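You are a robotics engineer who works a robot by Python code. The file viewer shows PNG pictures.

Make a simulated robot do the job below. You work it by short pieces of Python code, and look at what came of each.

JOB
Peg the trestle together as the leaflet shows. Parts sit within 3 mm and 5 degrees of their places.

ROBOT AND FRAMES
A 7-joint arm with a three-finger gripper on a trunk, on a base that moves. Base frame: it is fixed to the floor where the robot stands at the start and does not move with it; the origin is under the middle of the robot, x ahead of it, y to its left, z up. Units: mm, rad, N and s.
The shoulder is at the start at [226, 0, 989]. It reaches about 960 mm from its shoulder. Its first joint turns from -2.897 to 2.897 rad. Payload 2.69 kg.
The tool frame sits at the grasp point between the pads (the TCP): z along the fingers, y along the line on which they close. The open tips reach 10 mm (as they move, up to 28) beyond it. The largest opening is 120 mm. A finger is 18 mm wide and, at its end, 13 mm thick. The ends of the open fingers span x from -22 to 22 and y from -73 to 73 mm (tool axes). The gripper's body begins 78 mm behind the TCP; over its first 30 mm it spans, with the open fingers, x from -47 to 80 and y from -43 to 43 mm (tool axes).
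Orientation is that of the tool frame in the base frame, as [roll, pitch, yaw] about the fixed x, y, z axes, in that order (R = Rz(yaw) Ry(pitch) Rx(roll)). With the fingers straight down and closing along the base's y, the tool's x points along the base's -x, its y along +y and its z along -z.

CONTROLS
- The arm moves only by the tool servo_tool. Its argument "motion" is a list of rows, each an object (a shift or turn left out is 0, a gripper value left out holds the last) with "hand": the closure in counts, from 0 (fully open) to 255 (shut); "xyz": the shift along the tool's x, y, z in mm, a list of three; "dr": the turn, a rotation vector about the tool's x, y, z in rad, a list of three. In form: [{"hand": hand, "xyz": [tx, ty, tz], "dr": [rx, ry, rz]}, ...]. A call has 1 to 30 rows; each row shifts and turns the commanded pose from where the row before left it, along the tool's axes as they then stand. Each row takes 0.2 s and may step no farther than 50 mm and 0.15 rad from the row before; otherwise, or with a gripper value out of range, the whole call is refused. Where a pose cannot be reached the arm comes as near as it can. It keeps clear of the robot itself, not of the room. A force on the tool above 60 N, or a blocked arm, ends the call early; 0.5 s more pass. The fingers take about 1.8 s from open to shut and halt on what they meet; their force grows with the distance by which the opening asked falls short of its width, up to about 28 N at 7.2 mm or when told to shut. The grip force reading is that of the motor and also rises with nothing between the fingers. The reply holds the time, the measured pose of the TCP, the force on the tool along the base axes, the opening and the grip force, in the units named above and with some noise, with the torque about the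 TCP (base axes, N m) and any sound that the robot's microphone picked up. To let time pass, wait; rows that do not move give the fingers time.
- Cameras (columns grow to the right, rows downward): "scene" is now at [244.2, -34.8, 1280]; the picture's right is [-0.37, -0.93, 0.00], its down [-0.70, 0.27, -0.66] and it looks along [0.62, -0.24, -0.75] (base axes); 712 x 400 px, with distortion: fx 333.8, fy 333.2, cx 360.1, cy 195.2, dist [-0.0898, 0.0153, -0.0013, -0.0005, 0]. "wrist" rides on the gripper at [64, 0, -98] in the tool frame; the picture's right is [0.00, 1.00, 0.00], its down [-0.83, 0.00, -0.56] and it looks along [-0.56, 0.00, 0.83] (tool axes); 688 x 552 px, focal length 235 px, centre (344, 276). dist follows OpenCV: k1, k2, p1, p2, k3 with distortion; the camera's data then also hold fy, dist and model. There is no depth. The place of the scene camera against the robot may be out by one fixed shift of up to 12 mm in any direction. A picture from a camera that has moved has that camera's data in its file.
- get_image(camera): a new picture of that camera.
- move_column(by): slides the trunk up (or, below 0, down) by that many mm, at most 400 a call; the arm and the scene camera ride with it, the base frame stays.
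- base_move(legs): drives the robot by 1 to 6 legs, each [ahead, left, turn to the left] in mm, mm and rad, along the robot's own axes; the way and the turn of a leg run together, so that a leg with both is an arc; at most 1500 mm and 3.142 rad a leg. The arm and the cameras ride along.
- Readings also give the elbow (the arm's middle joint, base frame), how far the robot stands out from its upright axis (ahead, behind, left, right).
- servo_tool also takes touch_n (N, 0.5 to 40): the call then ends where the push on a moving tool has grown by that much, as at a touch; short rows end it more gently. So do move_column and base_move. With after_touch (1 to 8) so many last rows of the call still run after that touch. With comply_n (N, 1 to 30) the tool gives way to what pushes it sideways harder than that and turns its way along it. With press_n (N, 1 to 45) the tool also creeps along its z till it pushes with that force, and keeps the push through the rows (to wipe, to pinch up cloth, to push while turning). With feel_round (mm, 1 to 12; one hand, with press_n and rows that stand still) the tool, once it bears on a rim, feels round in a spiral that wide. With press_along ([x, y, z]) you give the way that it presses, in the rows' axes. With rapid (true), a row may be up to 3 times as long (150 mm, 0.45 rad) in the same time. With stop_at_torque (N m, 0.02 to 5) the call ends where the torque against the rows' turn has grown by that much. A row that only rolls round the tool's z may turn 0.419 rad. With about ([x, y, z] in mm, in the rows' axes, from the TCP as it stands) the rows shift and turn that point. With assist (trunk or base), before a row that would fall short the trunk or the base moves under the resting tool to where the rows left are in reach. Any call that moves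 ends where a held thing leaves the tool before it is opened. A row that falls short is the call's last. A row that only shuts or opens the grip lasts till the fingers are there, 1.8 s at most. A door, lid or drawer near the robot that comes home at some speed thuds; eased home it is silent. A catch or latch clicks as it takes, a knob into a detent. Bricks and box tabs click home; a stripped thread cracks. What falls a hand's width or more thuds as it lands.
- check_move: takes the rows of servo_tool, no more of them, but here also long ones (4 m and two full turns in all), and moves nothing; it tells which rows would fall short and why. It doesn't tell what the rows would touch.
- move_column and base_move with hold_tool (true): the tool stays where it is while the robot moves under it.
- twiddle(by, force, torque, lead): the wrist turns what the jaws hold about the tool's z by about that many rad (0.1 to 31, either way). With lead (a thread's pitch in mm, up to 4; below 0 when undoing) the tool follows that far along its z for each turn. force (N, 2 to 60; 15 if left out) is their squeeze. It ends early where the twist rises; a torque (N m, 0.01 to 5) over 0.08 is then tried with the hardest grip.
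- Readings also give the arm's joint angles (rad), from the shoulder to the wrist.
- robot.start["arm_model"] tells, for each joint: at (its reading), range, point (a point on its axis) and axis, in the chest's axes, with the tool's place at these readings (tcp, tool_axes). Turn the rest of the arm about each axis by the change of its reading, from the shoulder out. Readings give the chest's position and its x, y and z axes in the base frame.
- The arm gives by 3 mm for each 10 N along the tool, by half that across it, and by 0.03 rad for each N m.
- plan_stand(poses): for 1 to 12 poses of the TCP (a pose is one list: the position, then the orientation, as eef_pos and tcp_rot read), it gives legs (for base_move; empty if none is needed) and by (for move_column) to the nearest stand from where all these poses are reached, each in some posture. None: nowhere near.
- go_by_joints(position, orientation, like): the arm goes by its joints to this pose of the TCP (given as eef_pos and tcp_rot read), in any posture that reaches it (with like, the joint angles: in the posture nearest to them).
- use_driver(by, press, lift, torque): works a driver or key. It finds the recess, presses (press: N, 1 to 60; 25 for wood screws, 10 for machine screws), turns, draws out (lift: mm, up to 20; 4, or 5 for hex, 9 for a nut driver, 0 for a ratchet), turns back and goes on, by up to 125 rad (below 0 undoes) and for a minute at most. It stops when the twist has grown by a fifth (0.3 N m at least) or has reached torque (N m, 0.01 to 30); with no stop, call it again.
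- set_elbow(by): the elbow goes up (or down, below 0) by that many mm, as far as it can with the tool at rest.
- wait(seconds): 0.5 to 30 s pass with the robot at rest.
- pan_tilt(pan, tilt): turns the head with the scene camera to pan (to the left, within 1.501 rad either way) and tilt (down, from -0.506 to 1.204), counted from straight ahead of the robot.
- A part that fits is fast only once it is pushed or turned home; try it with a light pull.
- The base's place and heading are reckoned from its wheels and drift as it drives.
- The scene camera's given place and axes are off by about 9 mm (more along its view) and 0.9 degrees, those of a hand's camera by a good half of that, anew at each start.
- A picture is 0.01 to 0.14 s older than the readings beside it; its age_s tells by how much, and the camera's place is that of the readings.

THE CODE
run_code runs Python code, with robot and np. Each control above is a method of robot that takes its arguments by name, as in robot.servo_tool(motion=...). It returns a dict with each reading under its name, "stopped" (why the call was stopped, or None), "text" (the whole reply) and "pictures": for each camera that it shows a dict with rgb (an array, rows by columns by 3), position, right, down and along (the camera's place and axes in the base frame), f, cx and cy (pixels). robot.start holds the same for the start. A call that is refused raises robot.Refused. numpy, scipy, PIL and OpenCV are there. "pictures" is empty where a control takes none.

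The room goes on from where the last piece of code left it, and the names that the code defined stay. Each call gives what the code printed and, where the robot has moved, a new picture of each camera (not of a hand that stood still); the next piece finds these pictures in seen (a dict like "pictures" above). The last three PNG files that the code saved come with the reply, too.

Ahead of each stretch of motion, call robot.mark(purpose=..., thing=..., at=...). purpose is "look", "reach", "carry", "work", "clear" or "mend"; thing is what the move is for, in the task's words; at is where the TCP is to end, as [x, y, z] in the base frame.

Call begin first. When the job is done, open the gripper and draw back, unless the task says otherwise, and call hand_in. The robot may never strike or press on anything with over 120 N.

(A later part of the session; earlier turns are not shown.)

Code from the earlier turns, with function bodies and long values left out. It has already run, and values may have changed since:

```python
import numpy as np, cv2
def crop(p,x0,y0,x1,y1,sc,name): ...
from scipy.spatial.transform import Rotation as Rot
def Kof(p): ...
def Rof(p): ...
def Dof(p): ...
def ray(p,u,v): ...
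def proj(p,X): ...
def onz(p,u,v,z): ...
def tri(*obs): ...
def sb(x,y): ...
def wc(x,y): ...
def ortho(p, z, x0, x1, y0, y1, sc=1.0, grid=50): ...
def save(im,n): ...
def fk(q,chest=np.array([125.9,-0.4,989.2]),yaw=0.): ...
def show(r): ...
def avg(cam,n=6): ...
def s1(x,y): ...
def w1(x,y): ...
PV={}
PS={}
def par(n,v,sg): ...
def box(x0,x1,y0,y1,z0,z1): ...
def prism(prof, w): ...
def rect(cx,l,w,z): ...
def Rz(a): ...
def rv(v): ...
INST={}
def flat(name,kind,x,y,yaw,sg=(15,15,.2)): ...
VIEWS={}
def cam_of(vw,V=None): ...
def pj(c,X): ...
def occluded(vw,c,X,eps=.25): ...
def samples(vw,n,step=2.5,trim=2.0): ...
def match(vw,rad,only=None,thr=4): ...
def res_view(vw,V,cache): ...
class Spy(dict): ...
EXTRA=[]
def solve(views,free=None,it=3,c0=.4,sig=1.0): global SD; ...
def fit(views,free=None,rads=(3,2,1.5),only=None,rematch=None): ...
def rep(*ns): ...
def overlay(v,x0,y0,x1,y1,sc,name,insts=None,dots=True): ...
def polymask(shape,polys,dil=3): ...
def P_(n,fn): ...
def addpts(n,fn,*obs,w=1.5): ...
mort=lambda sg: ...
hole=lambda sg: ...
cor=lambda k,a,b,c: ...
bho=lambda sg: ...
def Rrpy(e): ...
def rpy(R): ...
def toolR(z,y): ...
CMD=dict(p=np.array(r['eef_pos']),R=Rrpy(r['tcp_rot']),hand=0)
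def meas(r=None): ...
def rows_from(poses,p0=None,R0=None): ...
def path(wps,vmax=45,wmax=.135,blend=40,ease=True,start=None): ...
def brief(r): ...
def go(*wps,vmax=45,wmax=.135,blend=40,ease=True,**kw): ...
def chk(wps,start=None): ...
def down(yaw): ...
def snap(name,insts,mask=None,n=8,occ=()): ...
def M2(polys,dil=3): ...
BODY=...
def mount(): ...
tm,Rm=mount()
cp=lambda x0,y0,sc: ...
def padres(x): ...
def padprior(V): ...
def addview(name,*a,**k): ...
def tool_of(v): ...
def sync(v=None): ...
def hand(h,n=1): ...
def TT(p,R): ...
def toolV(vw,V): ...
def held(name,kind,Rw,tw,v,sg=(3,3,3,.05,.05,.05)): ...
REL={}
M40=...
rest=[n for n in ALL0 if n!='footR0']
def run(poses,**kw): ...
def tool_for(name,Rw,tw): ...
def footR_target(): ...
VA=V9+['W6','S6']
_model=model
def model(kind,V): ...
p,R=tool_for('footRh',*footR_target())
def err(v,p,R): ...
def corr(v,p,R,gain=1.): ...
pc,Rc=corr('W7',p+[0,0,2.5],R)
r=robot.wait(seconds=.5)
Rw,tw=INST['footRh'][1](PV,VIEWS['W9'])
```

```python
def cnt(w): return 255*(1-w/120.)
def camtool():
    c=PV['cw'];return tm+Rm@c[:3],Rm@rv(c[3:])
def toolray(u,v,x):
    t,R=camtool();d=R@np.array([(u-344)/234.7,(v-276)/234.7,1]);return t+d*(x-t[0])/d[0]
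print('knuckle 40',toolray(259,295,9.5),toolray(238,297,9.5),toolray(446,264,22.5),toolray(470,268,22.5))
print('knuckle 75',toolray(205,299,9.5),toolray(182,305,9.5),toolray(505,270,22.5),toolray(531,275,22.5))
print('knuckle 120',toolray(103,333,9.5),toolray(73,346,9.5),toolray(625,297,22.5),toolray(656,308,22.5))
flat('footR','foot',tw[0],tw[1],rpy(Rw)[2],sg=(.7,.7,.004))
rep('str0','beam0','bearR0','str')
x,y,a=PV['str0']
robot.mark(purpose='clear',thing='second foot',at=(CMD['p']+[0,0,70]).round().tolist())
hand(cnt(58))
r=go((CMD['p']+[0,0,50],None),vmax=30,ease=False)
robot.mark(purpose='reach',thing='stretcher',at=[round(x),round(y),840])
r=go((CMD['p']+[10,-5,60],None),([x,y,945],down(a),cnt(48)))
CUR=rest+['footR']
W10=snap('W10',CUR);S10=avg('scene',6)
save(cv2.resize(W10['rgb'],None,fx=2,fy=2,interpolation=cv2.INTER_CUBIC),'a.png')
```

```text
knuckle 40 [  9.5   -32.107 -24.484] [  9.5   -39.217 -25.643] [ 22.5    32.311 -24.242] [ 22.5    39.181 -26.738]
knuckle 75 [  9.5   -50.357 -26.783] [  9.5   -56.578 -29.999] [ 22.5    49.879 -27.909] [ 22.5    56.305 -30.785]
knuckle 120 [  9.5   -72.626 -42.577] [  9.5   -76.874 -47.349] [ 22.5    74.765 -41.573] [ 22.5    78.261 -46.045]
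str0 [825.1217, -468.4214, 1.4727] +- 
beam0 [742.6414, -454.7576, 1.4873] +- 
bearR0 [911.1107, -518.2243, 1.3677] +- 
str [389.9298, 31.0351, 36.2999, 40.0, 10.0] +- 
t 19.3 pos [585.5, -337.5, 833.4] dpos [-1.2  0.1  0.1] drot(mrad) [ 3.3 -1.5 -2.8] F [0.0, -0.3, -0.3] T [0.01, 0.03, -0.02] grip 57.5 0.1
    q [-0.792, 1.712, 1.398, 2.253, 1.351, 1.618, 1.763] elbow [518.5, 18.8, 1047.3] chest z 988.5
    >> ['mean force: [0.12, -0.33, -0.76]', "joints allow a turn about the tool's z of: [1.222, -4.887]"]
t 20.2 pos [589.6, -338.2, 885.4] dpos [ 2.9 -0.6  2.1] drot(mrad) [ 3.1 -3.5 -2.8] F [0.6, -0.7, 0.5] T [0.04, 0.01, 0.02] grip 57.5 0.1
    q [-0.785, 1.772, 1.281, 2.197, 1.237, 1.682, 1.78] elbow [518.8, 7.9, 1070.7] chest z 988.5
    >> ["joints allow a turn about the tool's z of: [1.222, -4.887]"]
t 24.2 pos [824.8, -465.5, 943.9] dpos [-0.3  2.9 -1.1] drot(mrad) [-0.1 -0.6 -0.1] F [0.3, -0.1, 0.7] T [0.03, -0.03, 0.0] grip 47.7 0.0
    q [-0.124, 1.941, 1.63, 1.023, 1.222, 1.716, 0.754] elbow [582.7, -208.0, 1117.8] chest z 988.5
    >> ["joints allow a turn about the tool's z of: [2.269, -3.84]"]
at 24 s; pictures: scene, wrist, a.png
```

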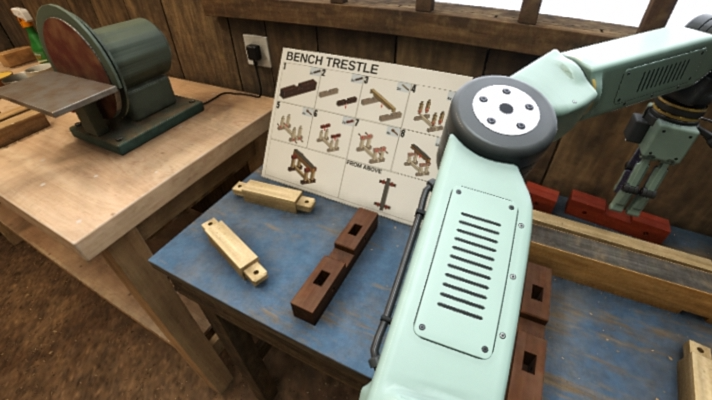

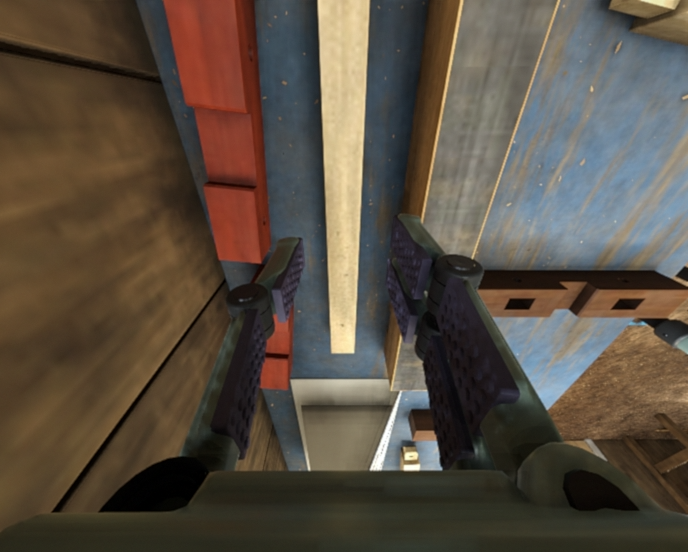

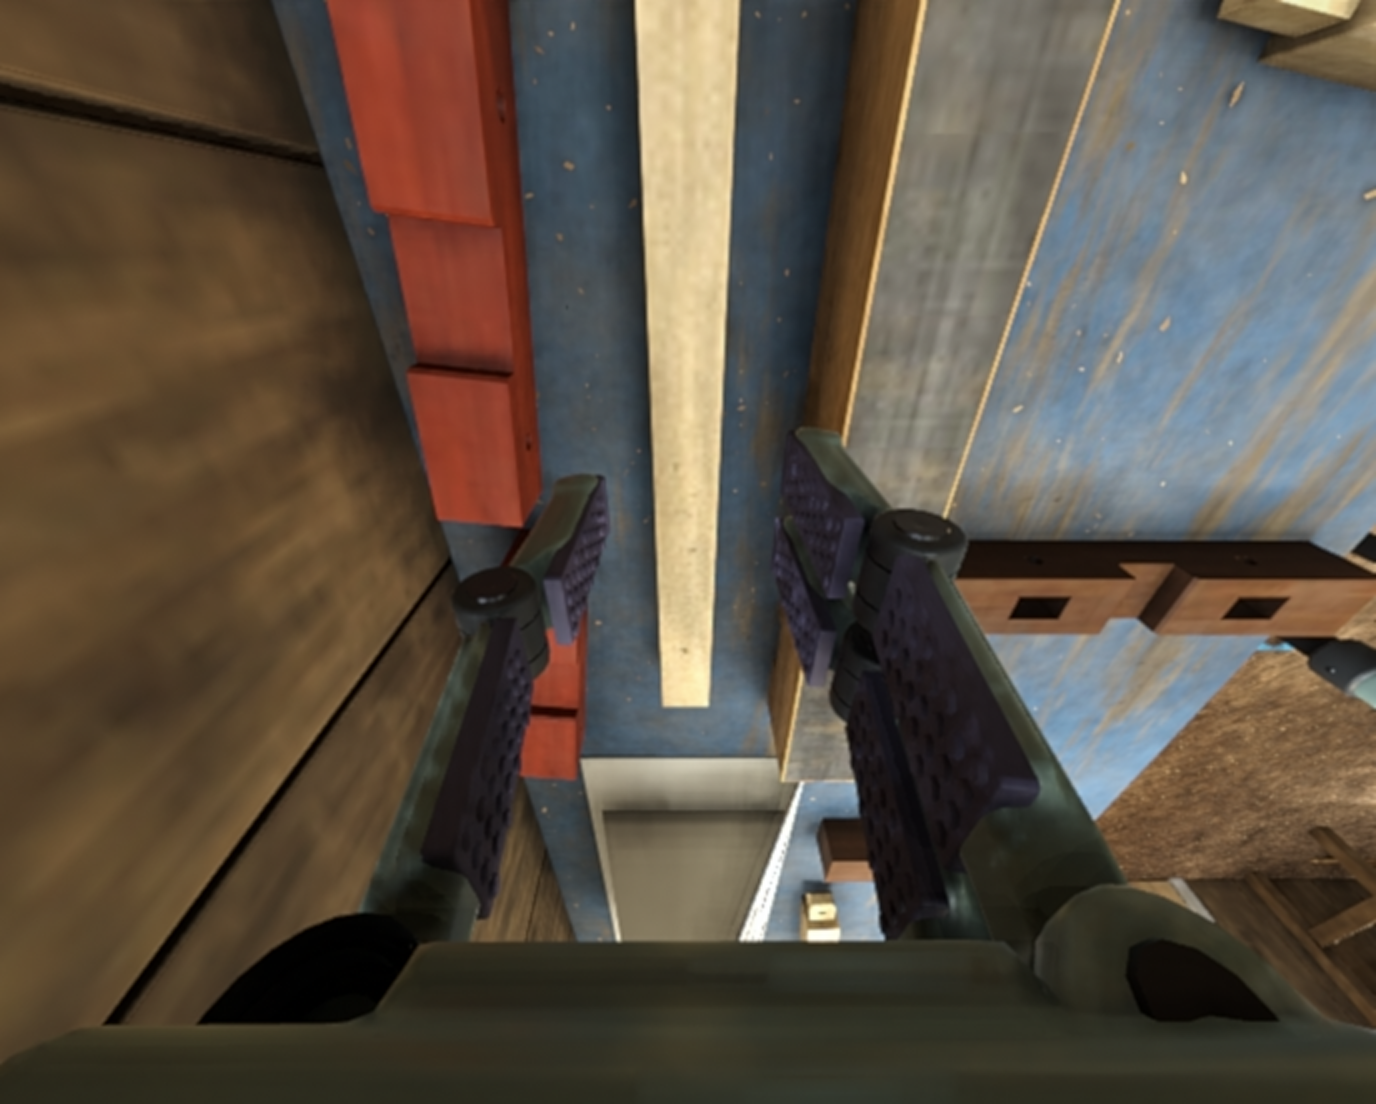

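```python
M48=M2([BODY,[(555,478),(605,474),(608,540),(572,645),(550,650),(490,915),(470,945),(360,920),(462,635),(452,595),(480,568),(512,560)],[(790,428),(838,430),(890,508),(945,512),(968,540),(958,580),(1130,890),(1000,945),(878,945),(840,725),(828,690),(805,685),(772,565),(780,490)]])
VIEWS['W10']['mask']=M48|M2([[(1265,640),(1376,630),(1376,720)]])
MS10=polymask((400,712),[[(440,130),(455,85),(500,72),(520,72),(560,48),(712,22),(712,130),(675,165),(640,218),(608,210),(630,130),(620,100),(565,135),(530,170),(530,260),(508,400),(360,400),(425,185)]])
addview('S10',S10,'scene',CUR,None,MS10)
VIEWS['W9']['insts']=rest+['footRh']
def same(a,v,b,sp=.25,sa=.001):
    def f(V):
        Ra,ta=INST[a][1](V,VIEWS[v]);Rb,tb=INST[b][1](V,VIEWS[v]);return np.r_[(ta-tb)/sp,Rot.from_matrix(Ra@Rb.T).as_rotvec()[2]/sa]
    return f
PS['footR'][1][:]=[3,3,.02];EXTRA.append(same('footRh','W9','footR'))
fit(['W10','S10'],free=['v_W10','v_S10'],rads=(4,3))
VA=VA+['W7','W8','W9','W10','S10'];print(fit(VA,rads=(2,1.5,1.5),rematch=['W10','S10']))
rep('zt','tilt','cw','cs','foot','str','beam','bear','footR','footL','str0','beam0','bearR0','bearL0','v_W10');print(camtool()[0])
def gap():
    a=PV['footL'];b=PV['footR'];m=(a[2]+b[2])/2;print('feet: along, across',Rz(m).T[:2,:2]@(a[:2]-b[:2]),'dyaw',a[2]-b[2])
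gap()
overlay('W10',150,0,688,480,2.6,'a.png');overlay('S10',270,180,712,400,3.2,'b.png')
```

```text
{'S0': (954, 0.13), 'W0': (770, 0.21), 'S1': (600, 0.1), 'W1': (849, 0.18), 'W2': (1157, 0.13), 'S2': (697, 0.1), 'W3': (1117, 0.14), 'W4': (931, 0.15), 'W5': (882, 0.13), 'W6': (1215, 0.13), 'S6': (501, 0.12), 'W7': (666, 0.11), 'W8': (608, 0.11), 'W9': (604, 0.12), 'W10': (896, 0.13), 'S10': (776, 0.1)}
zt [799.5431] +- [1.3216]
tilt [-0.0001, 0.0001] +- [0.0004, 0.0004]
cw [-2.2164, -3.6467, 6.9655, 0.0021, 0.0047, 0.0009] +- [0.3042, 0.7817, 1.1047, 0.0007, 0.0008, 0.0011]
cs [7.5914, 1.9698, 8.7146, -0.0009, -0.0069, -0.0017] +- [1.6699, 3.829, 3.8968, 0.001, 0.0013, 0.0012]
foot [240.0829, 39.9737, 39.3174, 30.998, 13.9278, 28.8731, 16.7509] +- [0.204, 0.0563, 0.111, 0.0911, 0.1005, 0.0541, 0.0339]
str [390.4714, 30.6045, 35.6901, 40.0, 10.0] +- [0.7145, 0.1973, 0.1732, 8.0, 8.0]
beam [459.4273, 50.6001, 63.1772, 40.4091, 11.7313] +- [0.4104, 0.1888, 0.0924, 0.3832, 0.1132]
bear [190.652, 40.1644, 39.2282, 50.8991, 9.8821] +- [0.4147, 0.1386, 0.1819, 0.345, 0.1593]
footR [583.2507, -336.4697, -0.1003] +- [0.3778, 0.319, 0.0015]
footL [615.7843, -17.9309, -0.0994] +- [0.498, 0.4774, 0.0019]
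str0 [826.2799, -468.3423, 1.4735] +- [0.3592, 0.5742, 0.0016]
beam0 [742.4822, -454.417, 1.4879] +- [0.3292, 0.3657, 0.0013]
bearR0 [911.8068, -517.5082, 1.3694] +- [0.4334, 0.4472, 0.0017]
bearL0 [932.4074, -300.7776, 1.3386] +- [0.4579, 0.5237, 0.0035]
v_W10 [0.0112, -0.3317, 0.3274, 0.0006, -0.0016, 0.0004] +- [0.319, 0.2997, 0.253, 0.0009, 0.0009, 0.0007]
[ 62.494  -1.987 -91.278]
feet: along, across [  0.621 320.195] dyaw 0.0008399703399545322
at 24 s; pictures: a.png, b.png
```

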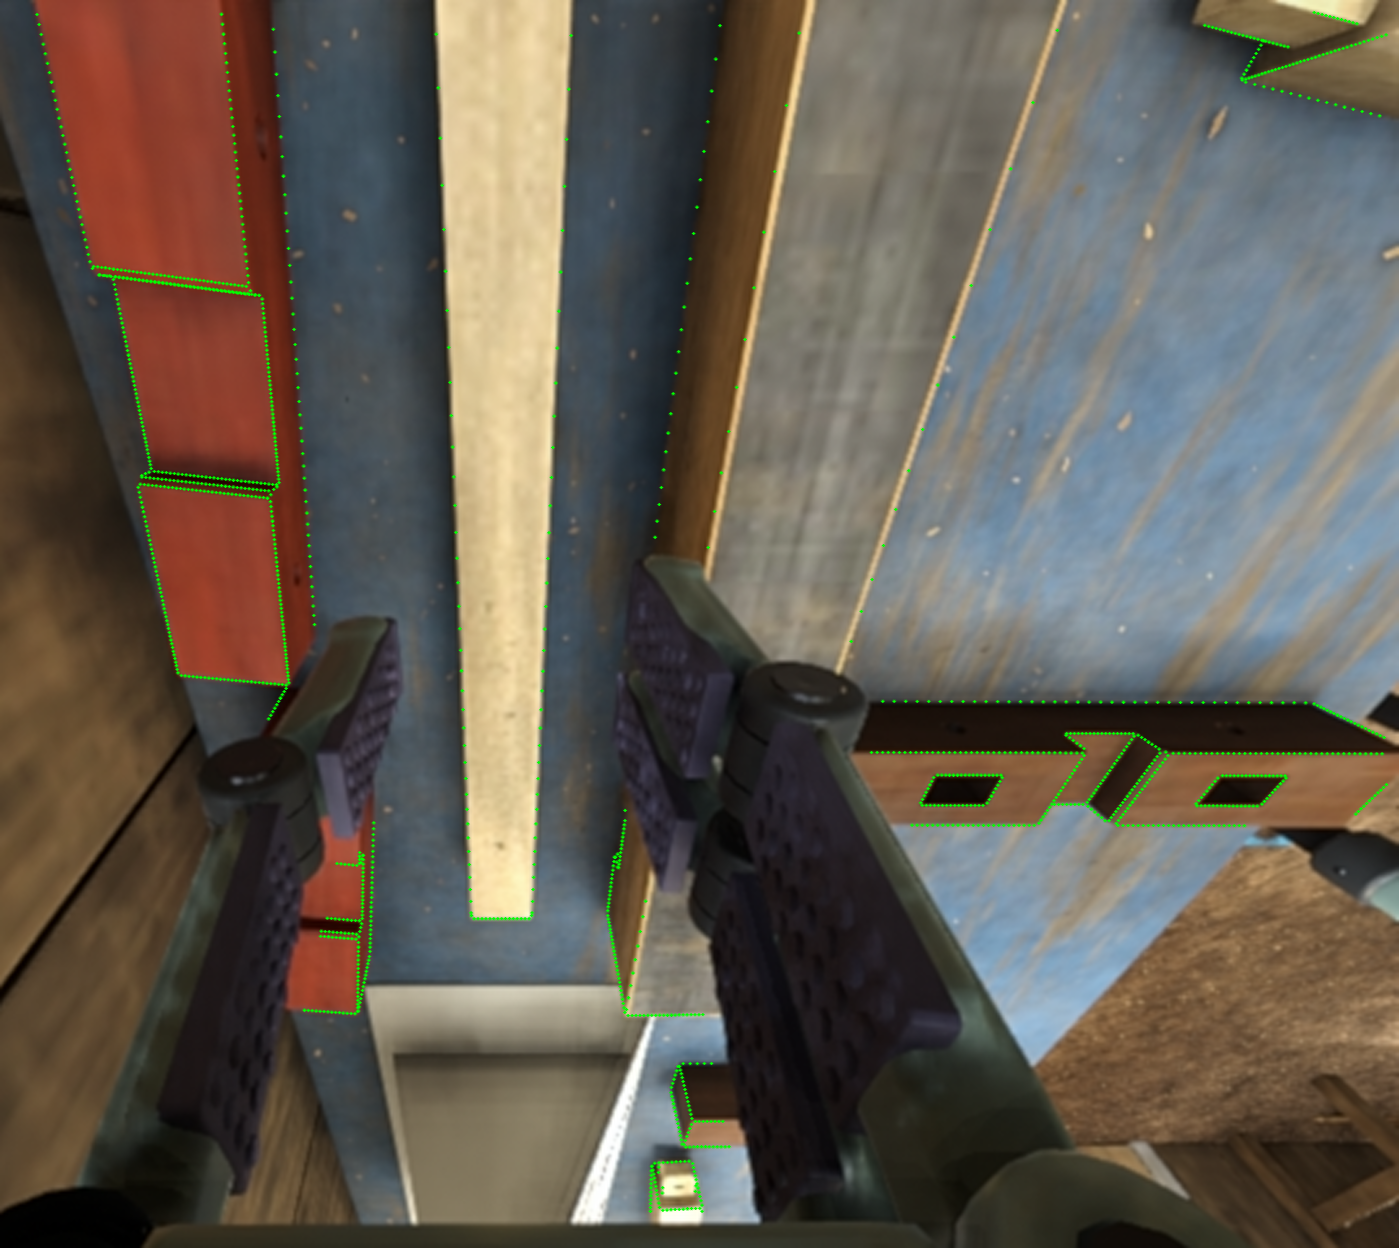

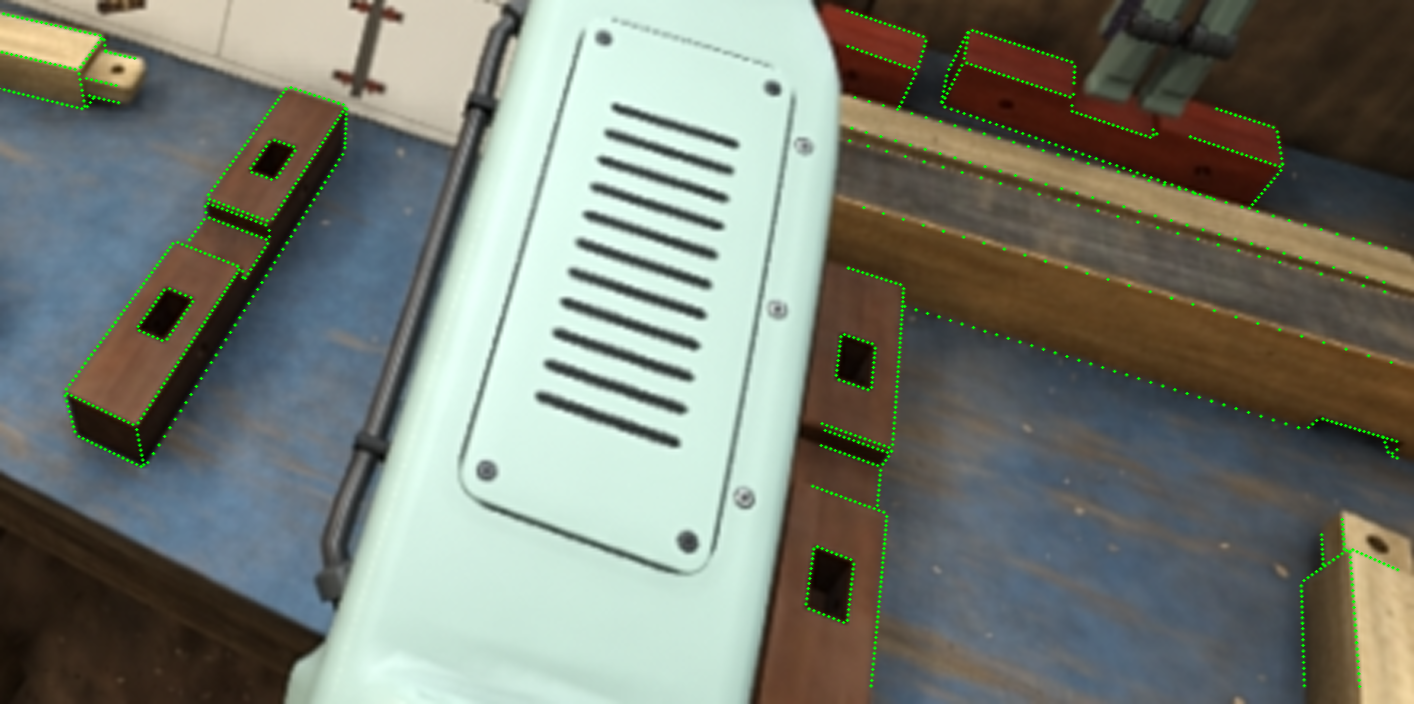

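```python
def path(wps,vmax=45,wmax=.135,blend=40,ease=True,start=None):
    st=start or (CMD['p'],CMD['R'],CMD['hand'])
    P=[np.array(st[0],float)];Rs=[st[1]];H=[st[2]]
    for w in wps:
        P.append(np.array(w[0],float));Rs.append(Rs[-1] if w[1] is None else w[1]);H.append(w[2] if len(w)>2 and w[2] is not None else H[-1])
    L=[max(np.linalg.norm(P[i+1]-P[i]),Rot.from_matrix(Rs[i].T@Rs[i+1]).magnitude()*vmax/wmax,1e-6) for i in range(len(P)-1)]
    S=np.r_[0,np.cumsum(L)]
    def lin(s_):
        i=int(np.clip(np.searchsorted(S,s_,side='right')-1,0,len(L)-1));a=(s_-S[i])/L[i]
        return P[i]+a*(P[i+1]-P[i]),Rs[i]@rv(a*Rot.from_matrix(Rs[i].T@Rs[i+1]).as_rotvec()),H[i]+a*(H[i+1]-H[i])
    def at(s_):
        for i in range(1,len(P)-1):
            b=min(blend,L[i-1]*.5,L[i]*.5)
            if abs(s_-S[i])<b:
                a=(s_-S[i]+b)/(2*b);A=lin(S[i]-b);B=lin(S[i]+b)
                ra=Rot.from_matrix(Rs[i].T@A[1]).as_rotvec();rb=Rot.from_matrix(Rs[i].T@B[1]).as_rotvec()
                return (1-a)**2*A[0]+2*a*(1-a)*P[i]+a*a*B[0],Rs[i]@rv((1-a)**2*ra+a*a*rb),lin(s_)[2]
        return lin(s_)
    n=1
    while True:
        w=np.full(n,float(vmax));i=np.arange(n)
        if ease:
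            w=np.minimum(w,14*1.8**np.minimum(i,20))
            w=np.minimum(w,(2.0 if ease is True else ease)*2.2**np.minimum(n-1-i,20))
        if w.sum()>=S[-1]: break
        n+=1
    return [at(min(x,S[-1])) for x in np.cumsum(w)/w.sum()*S[-1]]
x,y,a=PV['str0']
r=go(([x,y,900],down(a)),([x,y,837],down(a)),vmax=30)
W11=snap('W11',CUR,M48)
fit(['W11'],free=['v_W11'],rads=(3,2,1.5));print(err('W11',CMD['p'],CMD['R']),PV['v_W11'])
```

```text
t 26.0 pos [826.6, -468.6, 836.7] dpos [ 0.3 -0.3 -0.3] drot(mrad) [-1.8  1.8 -1.9] F [-0.2, 0.5, -0.4] T [0.0, 0.0, -0.01] grip 47.7 0.2
    q [-0.166, 1.808, 1.698, 1.155, 1.3, 1.555, 0.695] elbow [597.0, -188.1, 1066.5] chest z 988.5
    >> ["joints allow a turn about the tool's z of: [2.269, -3.84]"]
(array([ 0.44 ,  0.616, -0.859]), array([ 0.001,  0.002, -0.001])) [ 0.502 -0.355  0.597 -0.     0.001 -0.   ]
at 26 s; pictures: scene, wrist
```

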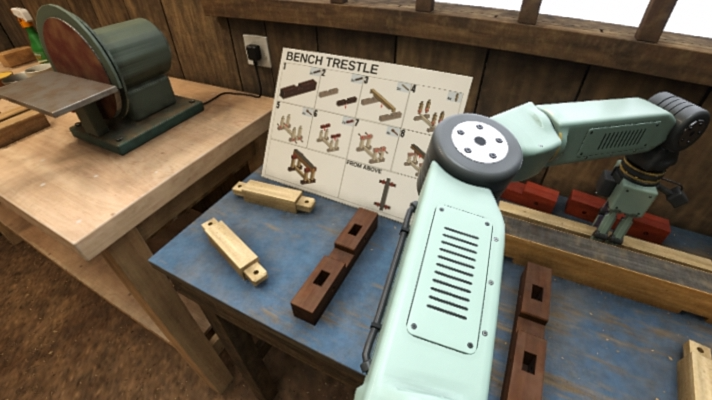

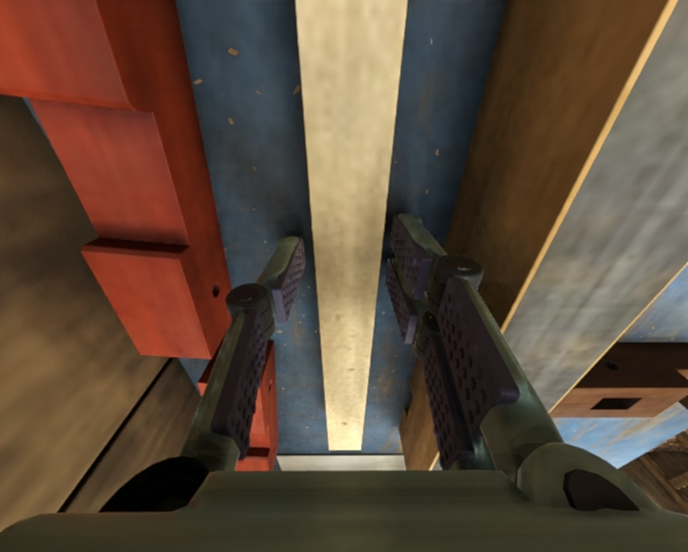

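```python
hand(255)
W12=snap('W12',[n for n in CUR if n!='str0'])
t,R=tool_of('W12');Rw,tw=INST['str0'][1](PV);tw=tw+R[:,1]*(R[:,1]@(t-tw))
held('strh','str',Rw,tw,'W12',sg=(1,2,1,.02,.02,.02));VIEWS['W12']['insts'].append('strh')
M30=M2([BODY,[(590,478),(635,480),(635,590),(610,650),(590,655),(520,915),(480,945),(365,920),(505,630),(498,595),(525,565),(560,560)],[(775,430),(805,432),(845,505),(895,508),(920,535),(912,570),(1110,890),(1000,945),(855,945),(812,720),(790,700),(765,685),(750,600),(755,500)]])
VIEWS['W12']['mask']=M30
fit(['W12'],free=['v_W12','strh'],rads=(3,2,1.5));print(REL['strh'](PV))
def frame():
    a=PV['footL'];b=PV['footR'];d=a[:2]-b[:2];return (a[:2]+b[:2])/2,np.arctan2(d[1],d[0])
c,a=frame();p,R=tool_for('strh',Rz(a),np.r_[c,812]);print(p,rpy(R))
robot.mark(purpose='carry',thing='stretcher',at=p.round().tolist())
r=go((CMD['p']+[0,0,115],None),([670,-380,945],R),(p+[0,0,55],R),blend=50)
CUR=[n for n in CUR if n!='str0']
W13=snap('W13',CUR+['strh'],M30);S13=avg('scene',8)
overlay('W13',0,0,688,552,2,'a.png')
```

```text
t 27.0 pos [826.6, -468.5, 836.8] dpos [ 0.3 -0.2 -0.2] drot(mrad) [-1.8  1.8 -1.9] F [0.0, -0.1, 0.1] T [0.04, -0.04, 0.0] grip 29.8 28.0
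    q [-0.166, 1.808, 1.698, 1.157, 1.302, 1.553, 0.693] elbow [597.0, -188.1, 1066.5] chest z 988.5
    >> ['mean force: [-0.12, 0.1, 0.14]', "joints allow a turn about the tool's z of: [2.269, -3.84]"]
(array([[-1.   ,  0.   ,  0.007],
       [ 0.   ,  1.   ,  0.001],
       [-0.007,  0.001, -1.   ]]), array([ 0.397,  0.089, 38.266]))
[ 599.719 -176.565  850.262] [ 3.14  -0.007 -1.673]
t 30.5 pos [597.6, -176.5, 907.3] dpos [-2.1  0.1  2. ] drot(mrad) [ 4.4 -3.3  2.8] F [-0.6, -0.6, -2.3] T [-0.03, 0.02, 0.0] grip 29.8 28.5
    q [-1.278, 1.85, 1.25, 2.206, 1.154, 1.648, 0.677] elbow [374.4, 105.4, 1096.5] chest z 988.6
    >> ["joints allow a turn about the tool's z of: [2.443, -1.047]"]
at 31 s; pictures: scene, wrist, a.png
```

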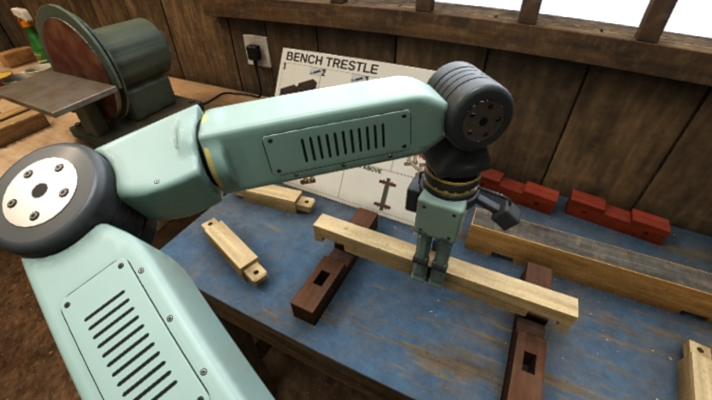

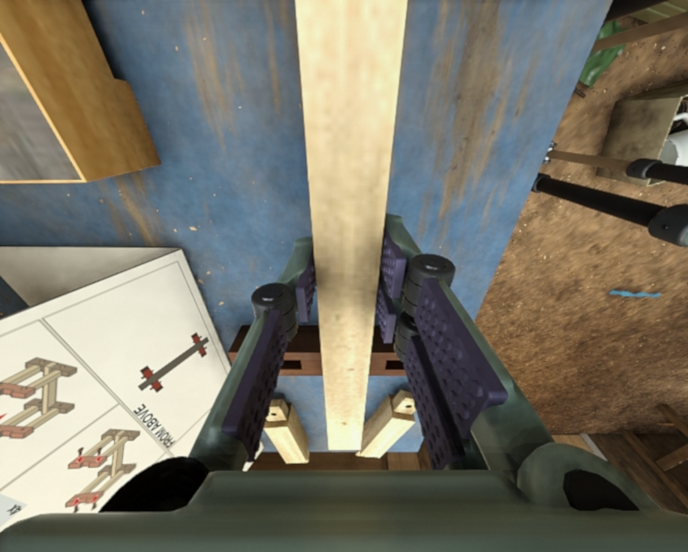

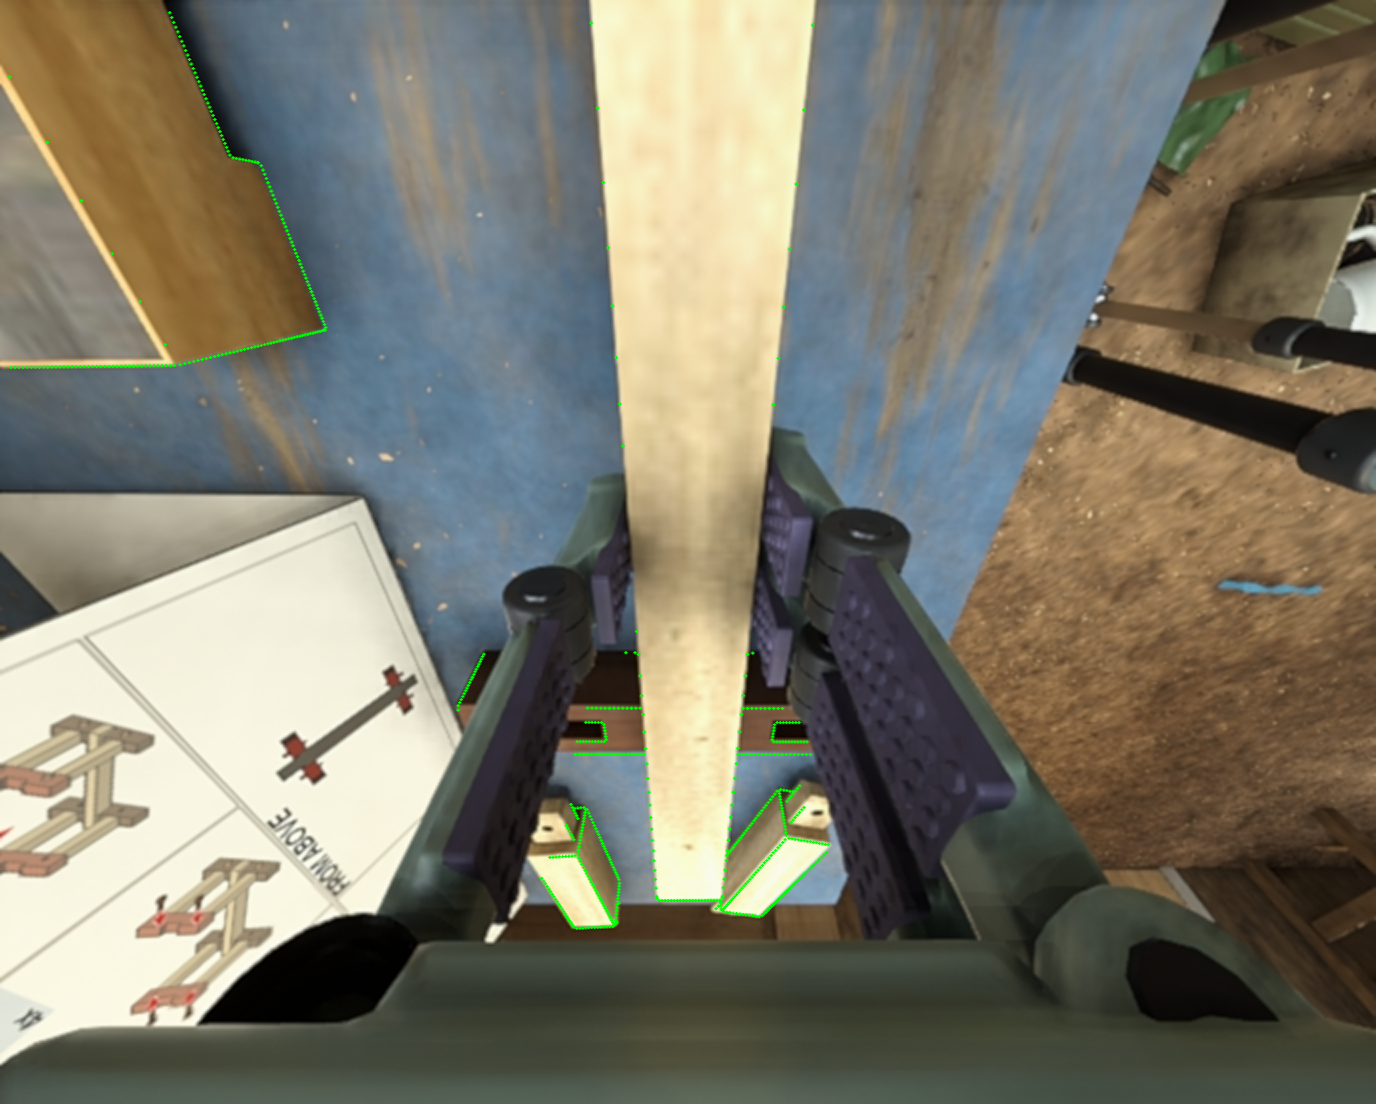

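```python
MS13=polymask((400,712),[[(0,170),(45,142),(100,145),(200,108),(300,88),(400,75),(428,78),(445,60),(480,65),(513,100),(510,135),(488,165),(482,185),(522,205),(515,232),(480,215),(465,215),(450,255),(446,288),(410,282),(416,215),(405,205),(410,175),(420,168),(418,155),(225,195),(222,203),(160,225),(155,245),(185,270),(275,400),(0,400)]])
addview('S13',S13,'scene',CUR+['strh'],None,MS13);VIEWS['S13']['tool']=lambda V:toolV(VIEWS['W13'],V)
PV['str'][3:5]=[41,12];PS['str'][0][:]=[390,30,36,41,12];PS['str'][1][:]=[.5,.15,.5,3,4]
fit(['W13','S13'],free=['v_W13','v_S13','str'],rads=(3,2.5))
VA=VA+['W11','W12','W13','S13'];print(fit(VA,rads=(2,1.5),rematch=['W11','W12','W13','S13']))
rep('zt','cw','foot','str','D','beam','footR','footL','leg1','leg2','v_W13');gap();print(REL['strh'](PV))
overlay('S13',280,195,600,400,4.5,'a.png');crop(S13,300,205,380,270,12,'b.png');crop(S13,500,275,590,345,12,'c.png')
```

```text
{'S0': (954, 0.14), 'W0': (770, 0.21), 'S1': (600, 0.11), 'W1': (849, 0.18), 'W2': (1157, 0.14), 'S2': (697, 0.11), 'W3': (1117, 0.14), 'W4': (931, 0.15), 'W5': (882, 0.13), 'W6': (1215, 0.14), 'S6': (501, 0.12), 'W7': (666, 0.12), 'W8': (608, 0.12), 'W9': (604, 0.12), 'W10': (896, 0.12), 'S10': (776, 0.11), 'W11': (778, 0.1), 'W12': (747, 0.09), 'W13': (434, 0.16), 'S13': (935, 0.1)}
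zt [799.4139] +- [0.8222]
cw [-2.1139, -3.5675, 7.3533, 0.0016, 0.005, 0.0007] +- [0.2247, 0.4886, 0.6983, 0.0006, 0.0007, 0.0009]
foot [239.9828, 39.9592, 39.2509, 30.9725, 13.9191, 28.8617, 16.74] +- [0.1924, 0.0521, 0.0901, 0.0829, 0.0961, 0.052, 0.0328]
str [390.1424, 30.0578, 35.7047, 41.066, 13.7835] +- [0.4069, 0.0795, 0.132, 1.5257, 0.7648]
D [319.9484] +- [0.2407]
beam [459.6341, 50.4366, 63.1833, 40.6861, 11.7162] +- [0.3219, 0.1207, 0.0821, 0.3406, 0.1021]
footR [583.5967, -336.3876, -0.0997] +- [0.2657, 0.2242, 0.0013]
footL [616.0822, -18.3035, -0.0985] +- [0.3624, 0.3374, 0.0016]
leg1 [726.9428, 188.1231, 1.6008] +- [0.5884, 0.6842, 0.0036]
leg2 [569.7439, 178.1603, 1.1578] +- [0.5445, 0.5916, 0.0026]
v_W13 [0.0927, 0.348, -0.411, -0.0009, 0.0009, 0.0002] +- [0.2935, 0.2792, 0.2373, 0.0009, 0.001, 0.0009]
feet: along, across [  0.857 319.737] dyaw 0.0012548100962234687
(array([[-1.   ,  0.001,  0.   ],
       [ 0.001,  1.   ,  0.009],
       [-0.   ,  0.009, -1.   ]]), array([ 0.285, -0.076, 37.136]))
at 31 s; pictures: a.png, b.png, c.png
```

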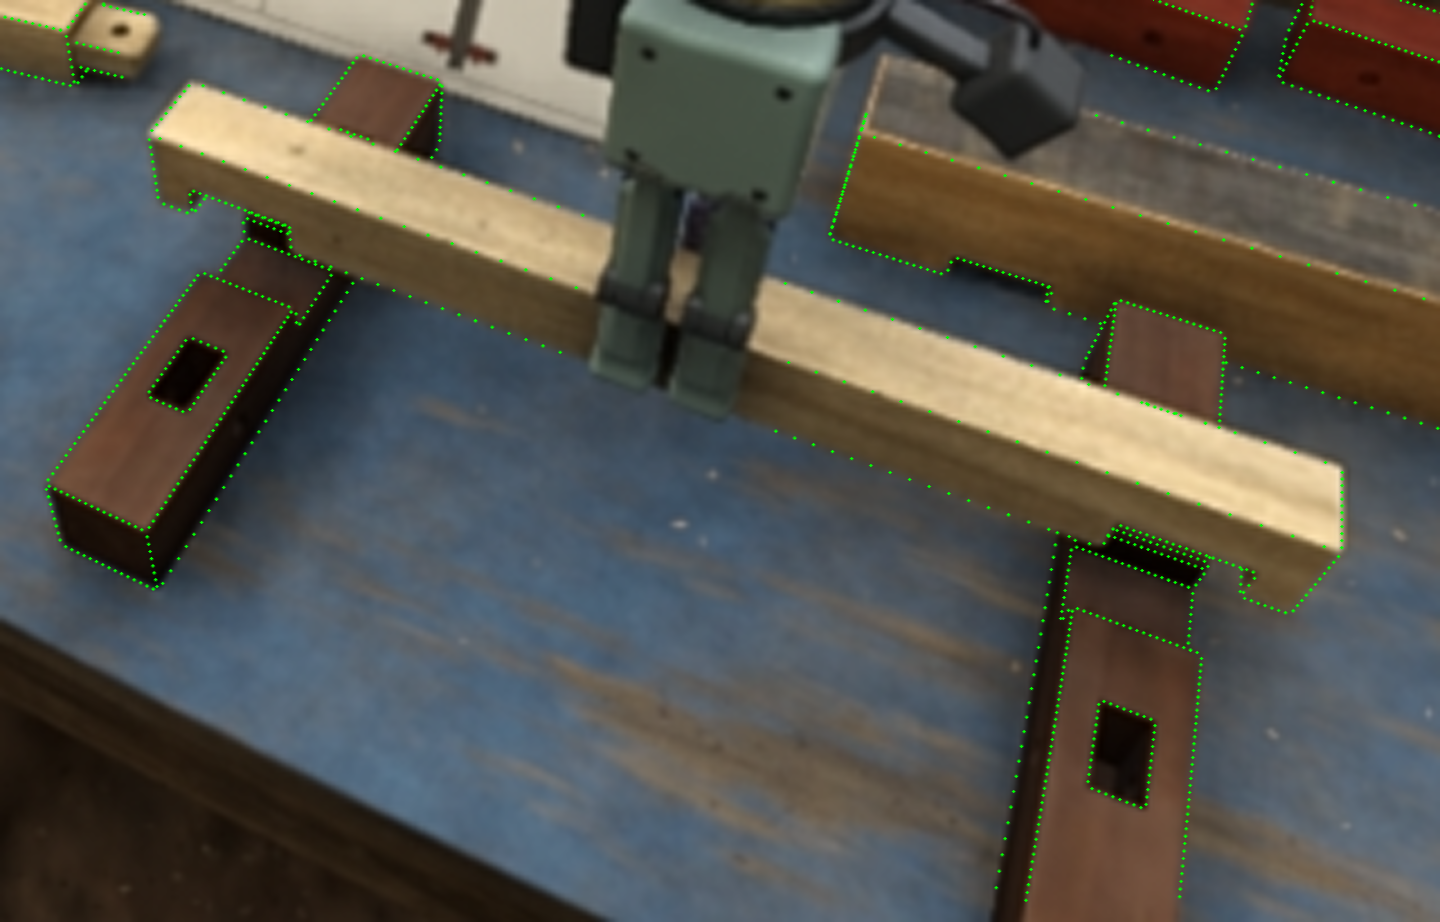

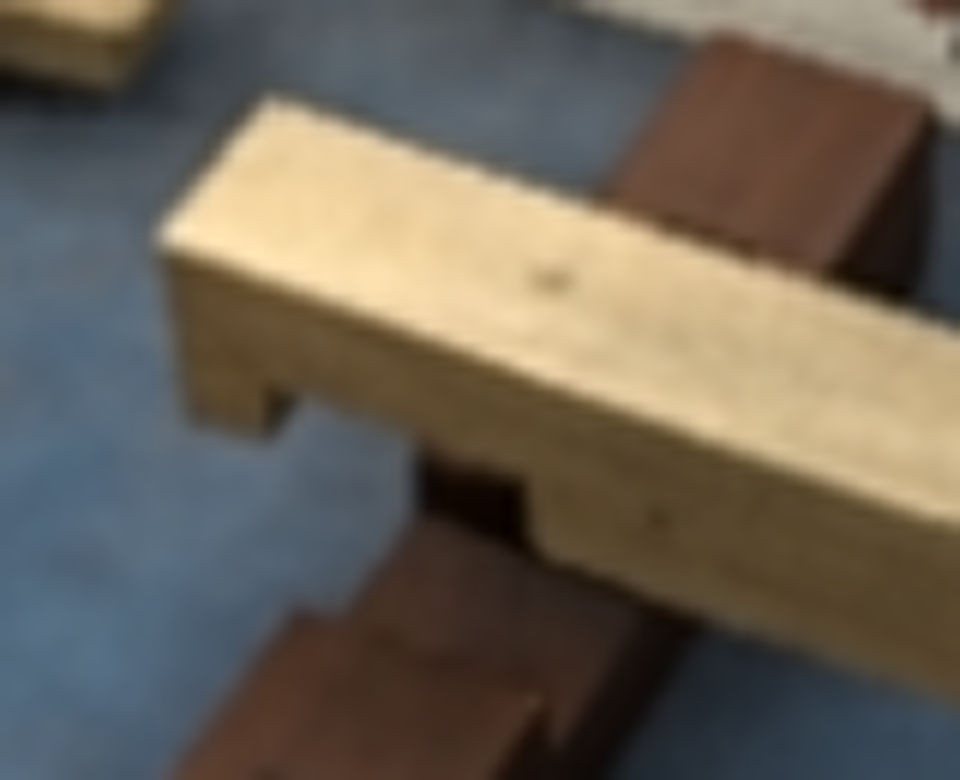

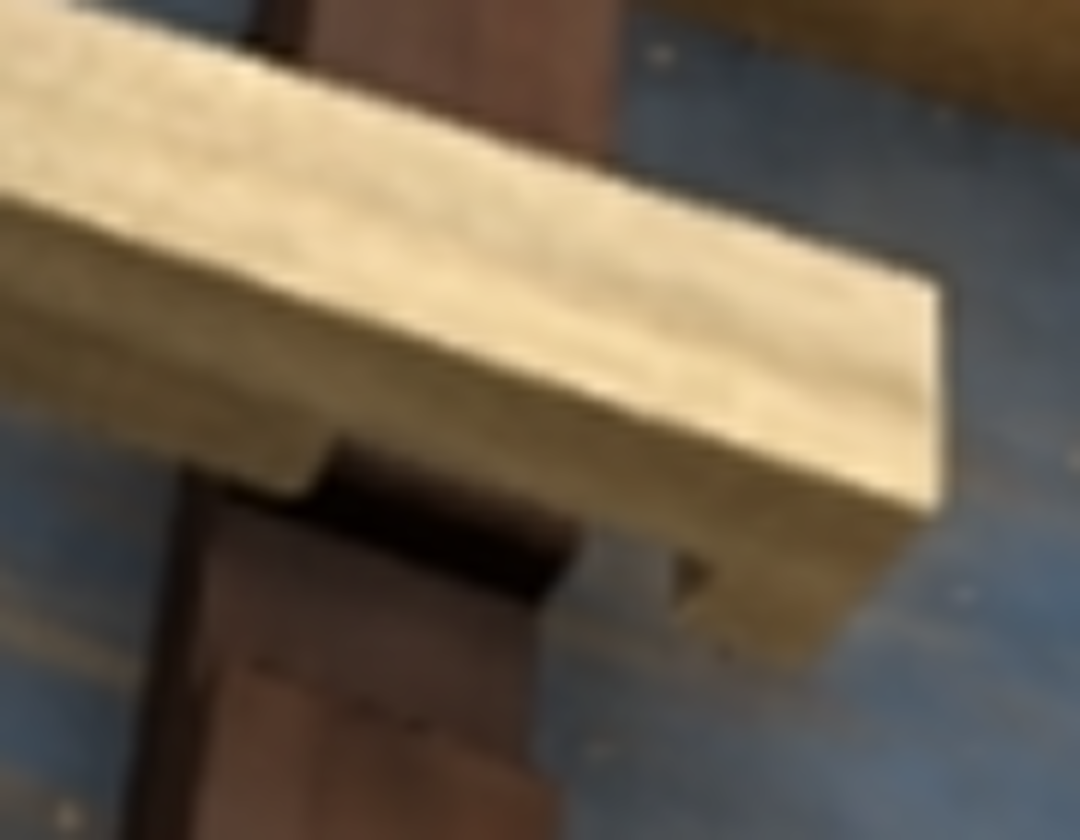

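```python
c,a=frame();R=down(a);p=np.r_[c,812.]-R@[0.3,0.1,37.1];print(p)
r=go((p+[0,0,31.5],R),vmax=12,ease=1.2)
W14=snap('W14',CUR+['strh'],M30)
fit(['W14'],free=['v_W14'],rads=(3,2,1.5));print(err('W14',p,R),PV['v_W14'])
```

```text
[ 599.969 -177.057  849.1  ]
t 31.8 pos [599.2, -176.8, 882.3] dpos [-0.8  0.3  1.7] drot(mrad) [-2.1 -1.4  2.6] F [0.3, 0.2, -2.0] T [0.01, -0.01, -0.03] grip 29.8 27.8
    q [-1.276, 1.824, 1.306, 2.236, 1.21, 1.613, 0.663] elbow [381.2, 109.0, 1086.7] chest z 988.6
    >> ["joints allow a turn about the tool's z of: [2.443, -1.222]"]
(array([ 0.515,  0.669, 31.469]), array([-0.003,  0.001,  0.003])) [ 0.599 -0.397 -0.311 -0.     0.001  0.002]
at 32 s; pictures: scene, wrist
```

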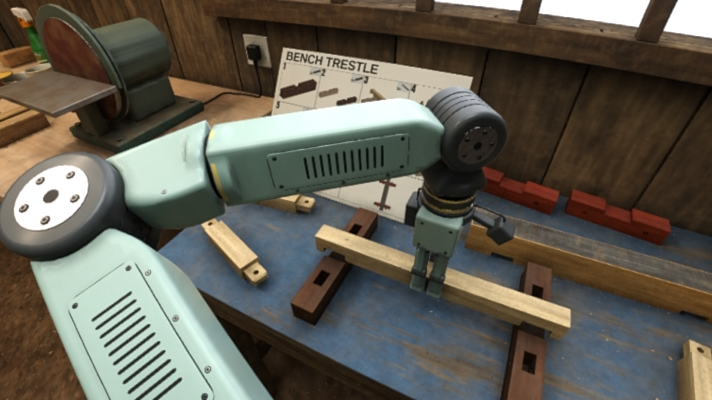

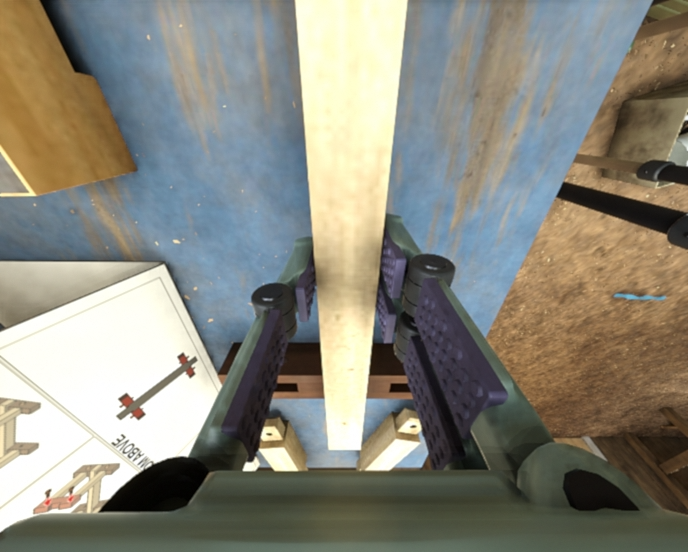

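```python
robot.mark(purpose='work',thing='stretcher',at=p.round().tolist())
r=go((p+[-.1,-.6,-5],R),vmax=4,ease=False,touch_n=12)
W15=snap('W15',CUR+['strh'],M30);S15=avg('scene',6)
fit(['W15'],free=['v_W15'],rads=(3,2,1.5));print(err('W15',p,R),PV['v_W15'])
crop(S15,280,195,600,400,4.5,'a.png')
```

```text
t 34.3 pos [599.3, -178.4, 854.6] dpos [0. 0. 0.] drot(mrad) [0. 0. 0.] F [0.4, 0.2, -2.4] T [-0.03, -0.05, -0.02] grip 29.8 27.4
    q [-1.267, 1.799, 1.367, 2.262, 1.267, 1.58, 0.649] elbow [384.2, 112.7, 1077.7] chest z 988.5
    STOPPED: stopped in row 10: the force on the tool changed by as much as was asked; the commanded pose now lies on the row's line, as far along as the tool got
    >> ["joints allow a turn about the tool's z of: [2.443, -1.745]", "stopped in row 10: the force on the tool changed by as much as was asked; the commanded pose now lies on the row's line, as far along as the tool got"]
(array([-0.132, -0.072,  5.5  ]), array([ 0.002, -0.001,  0.001])) [-0.143 -0.232 -0.81  -0.001 -0.002  0.002]
at 34 s; pictures: scene, wrist, a.png
```

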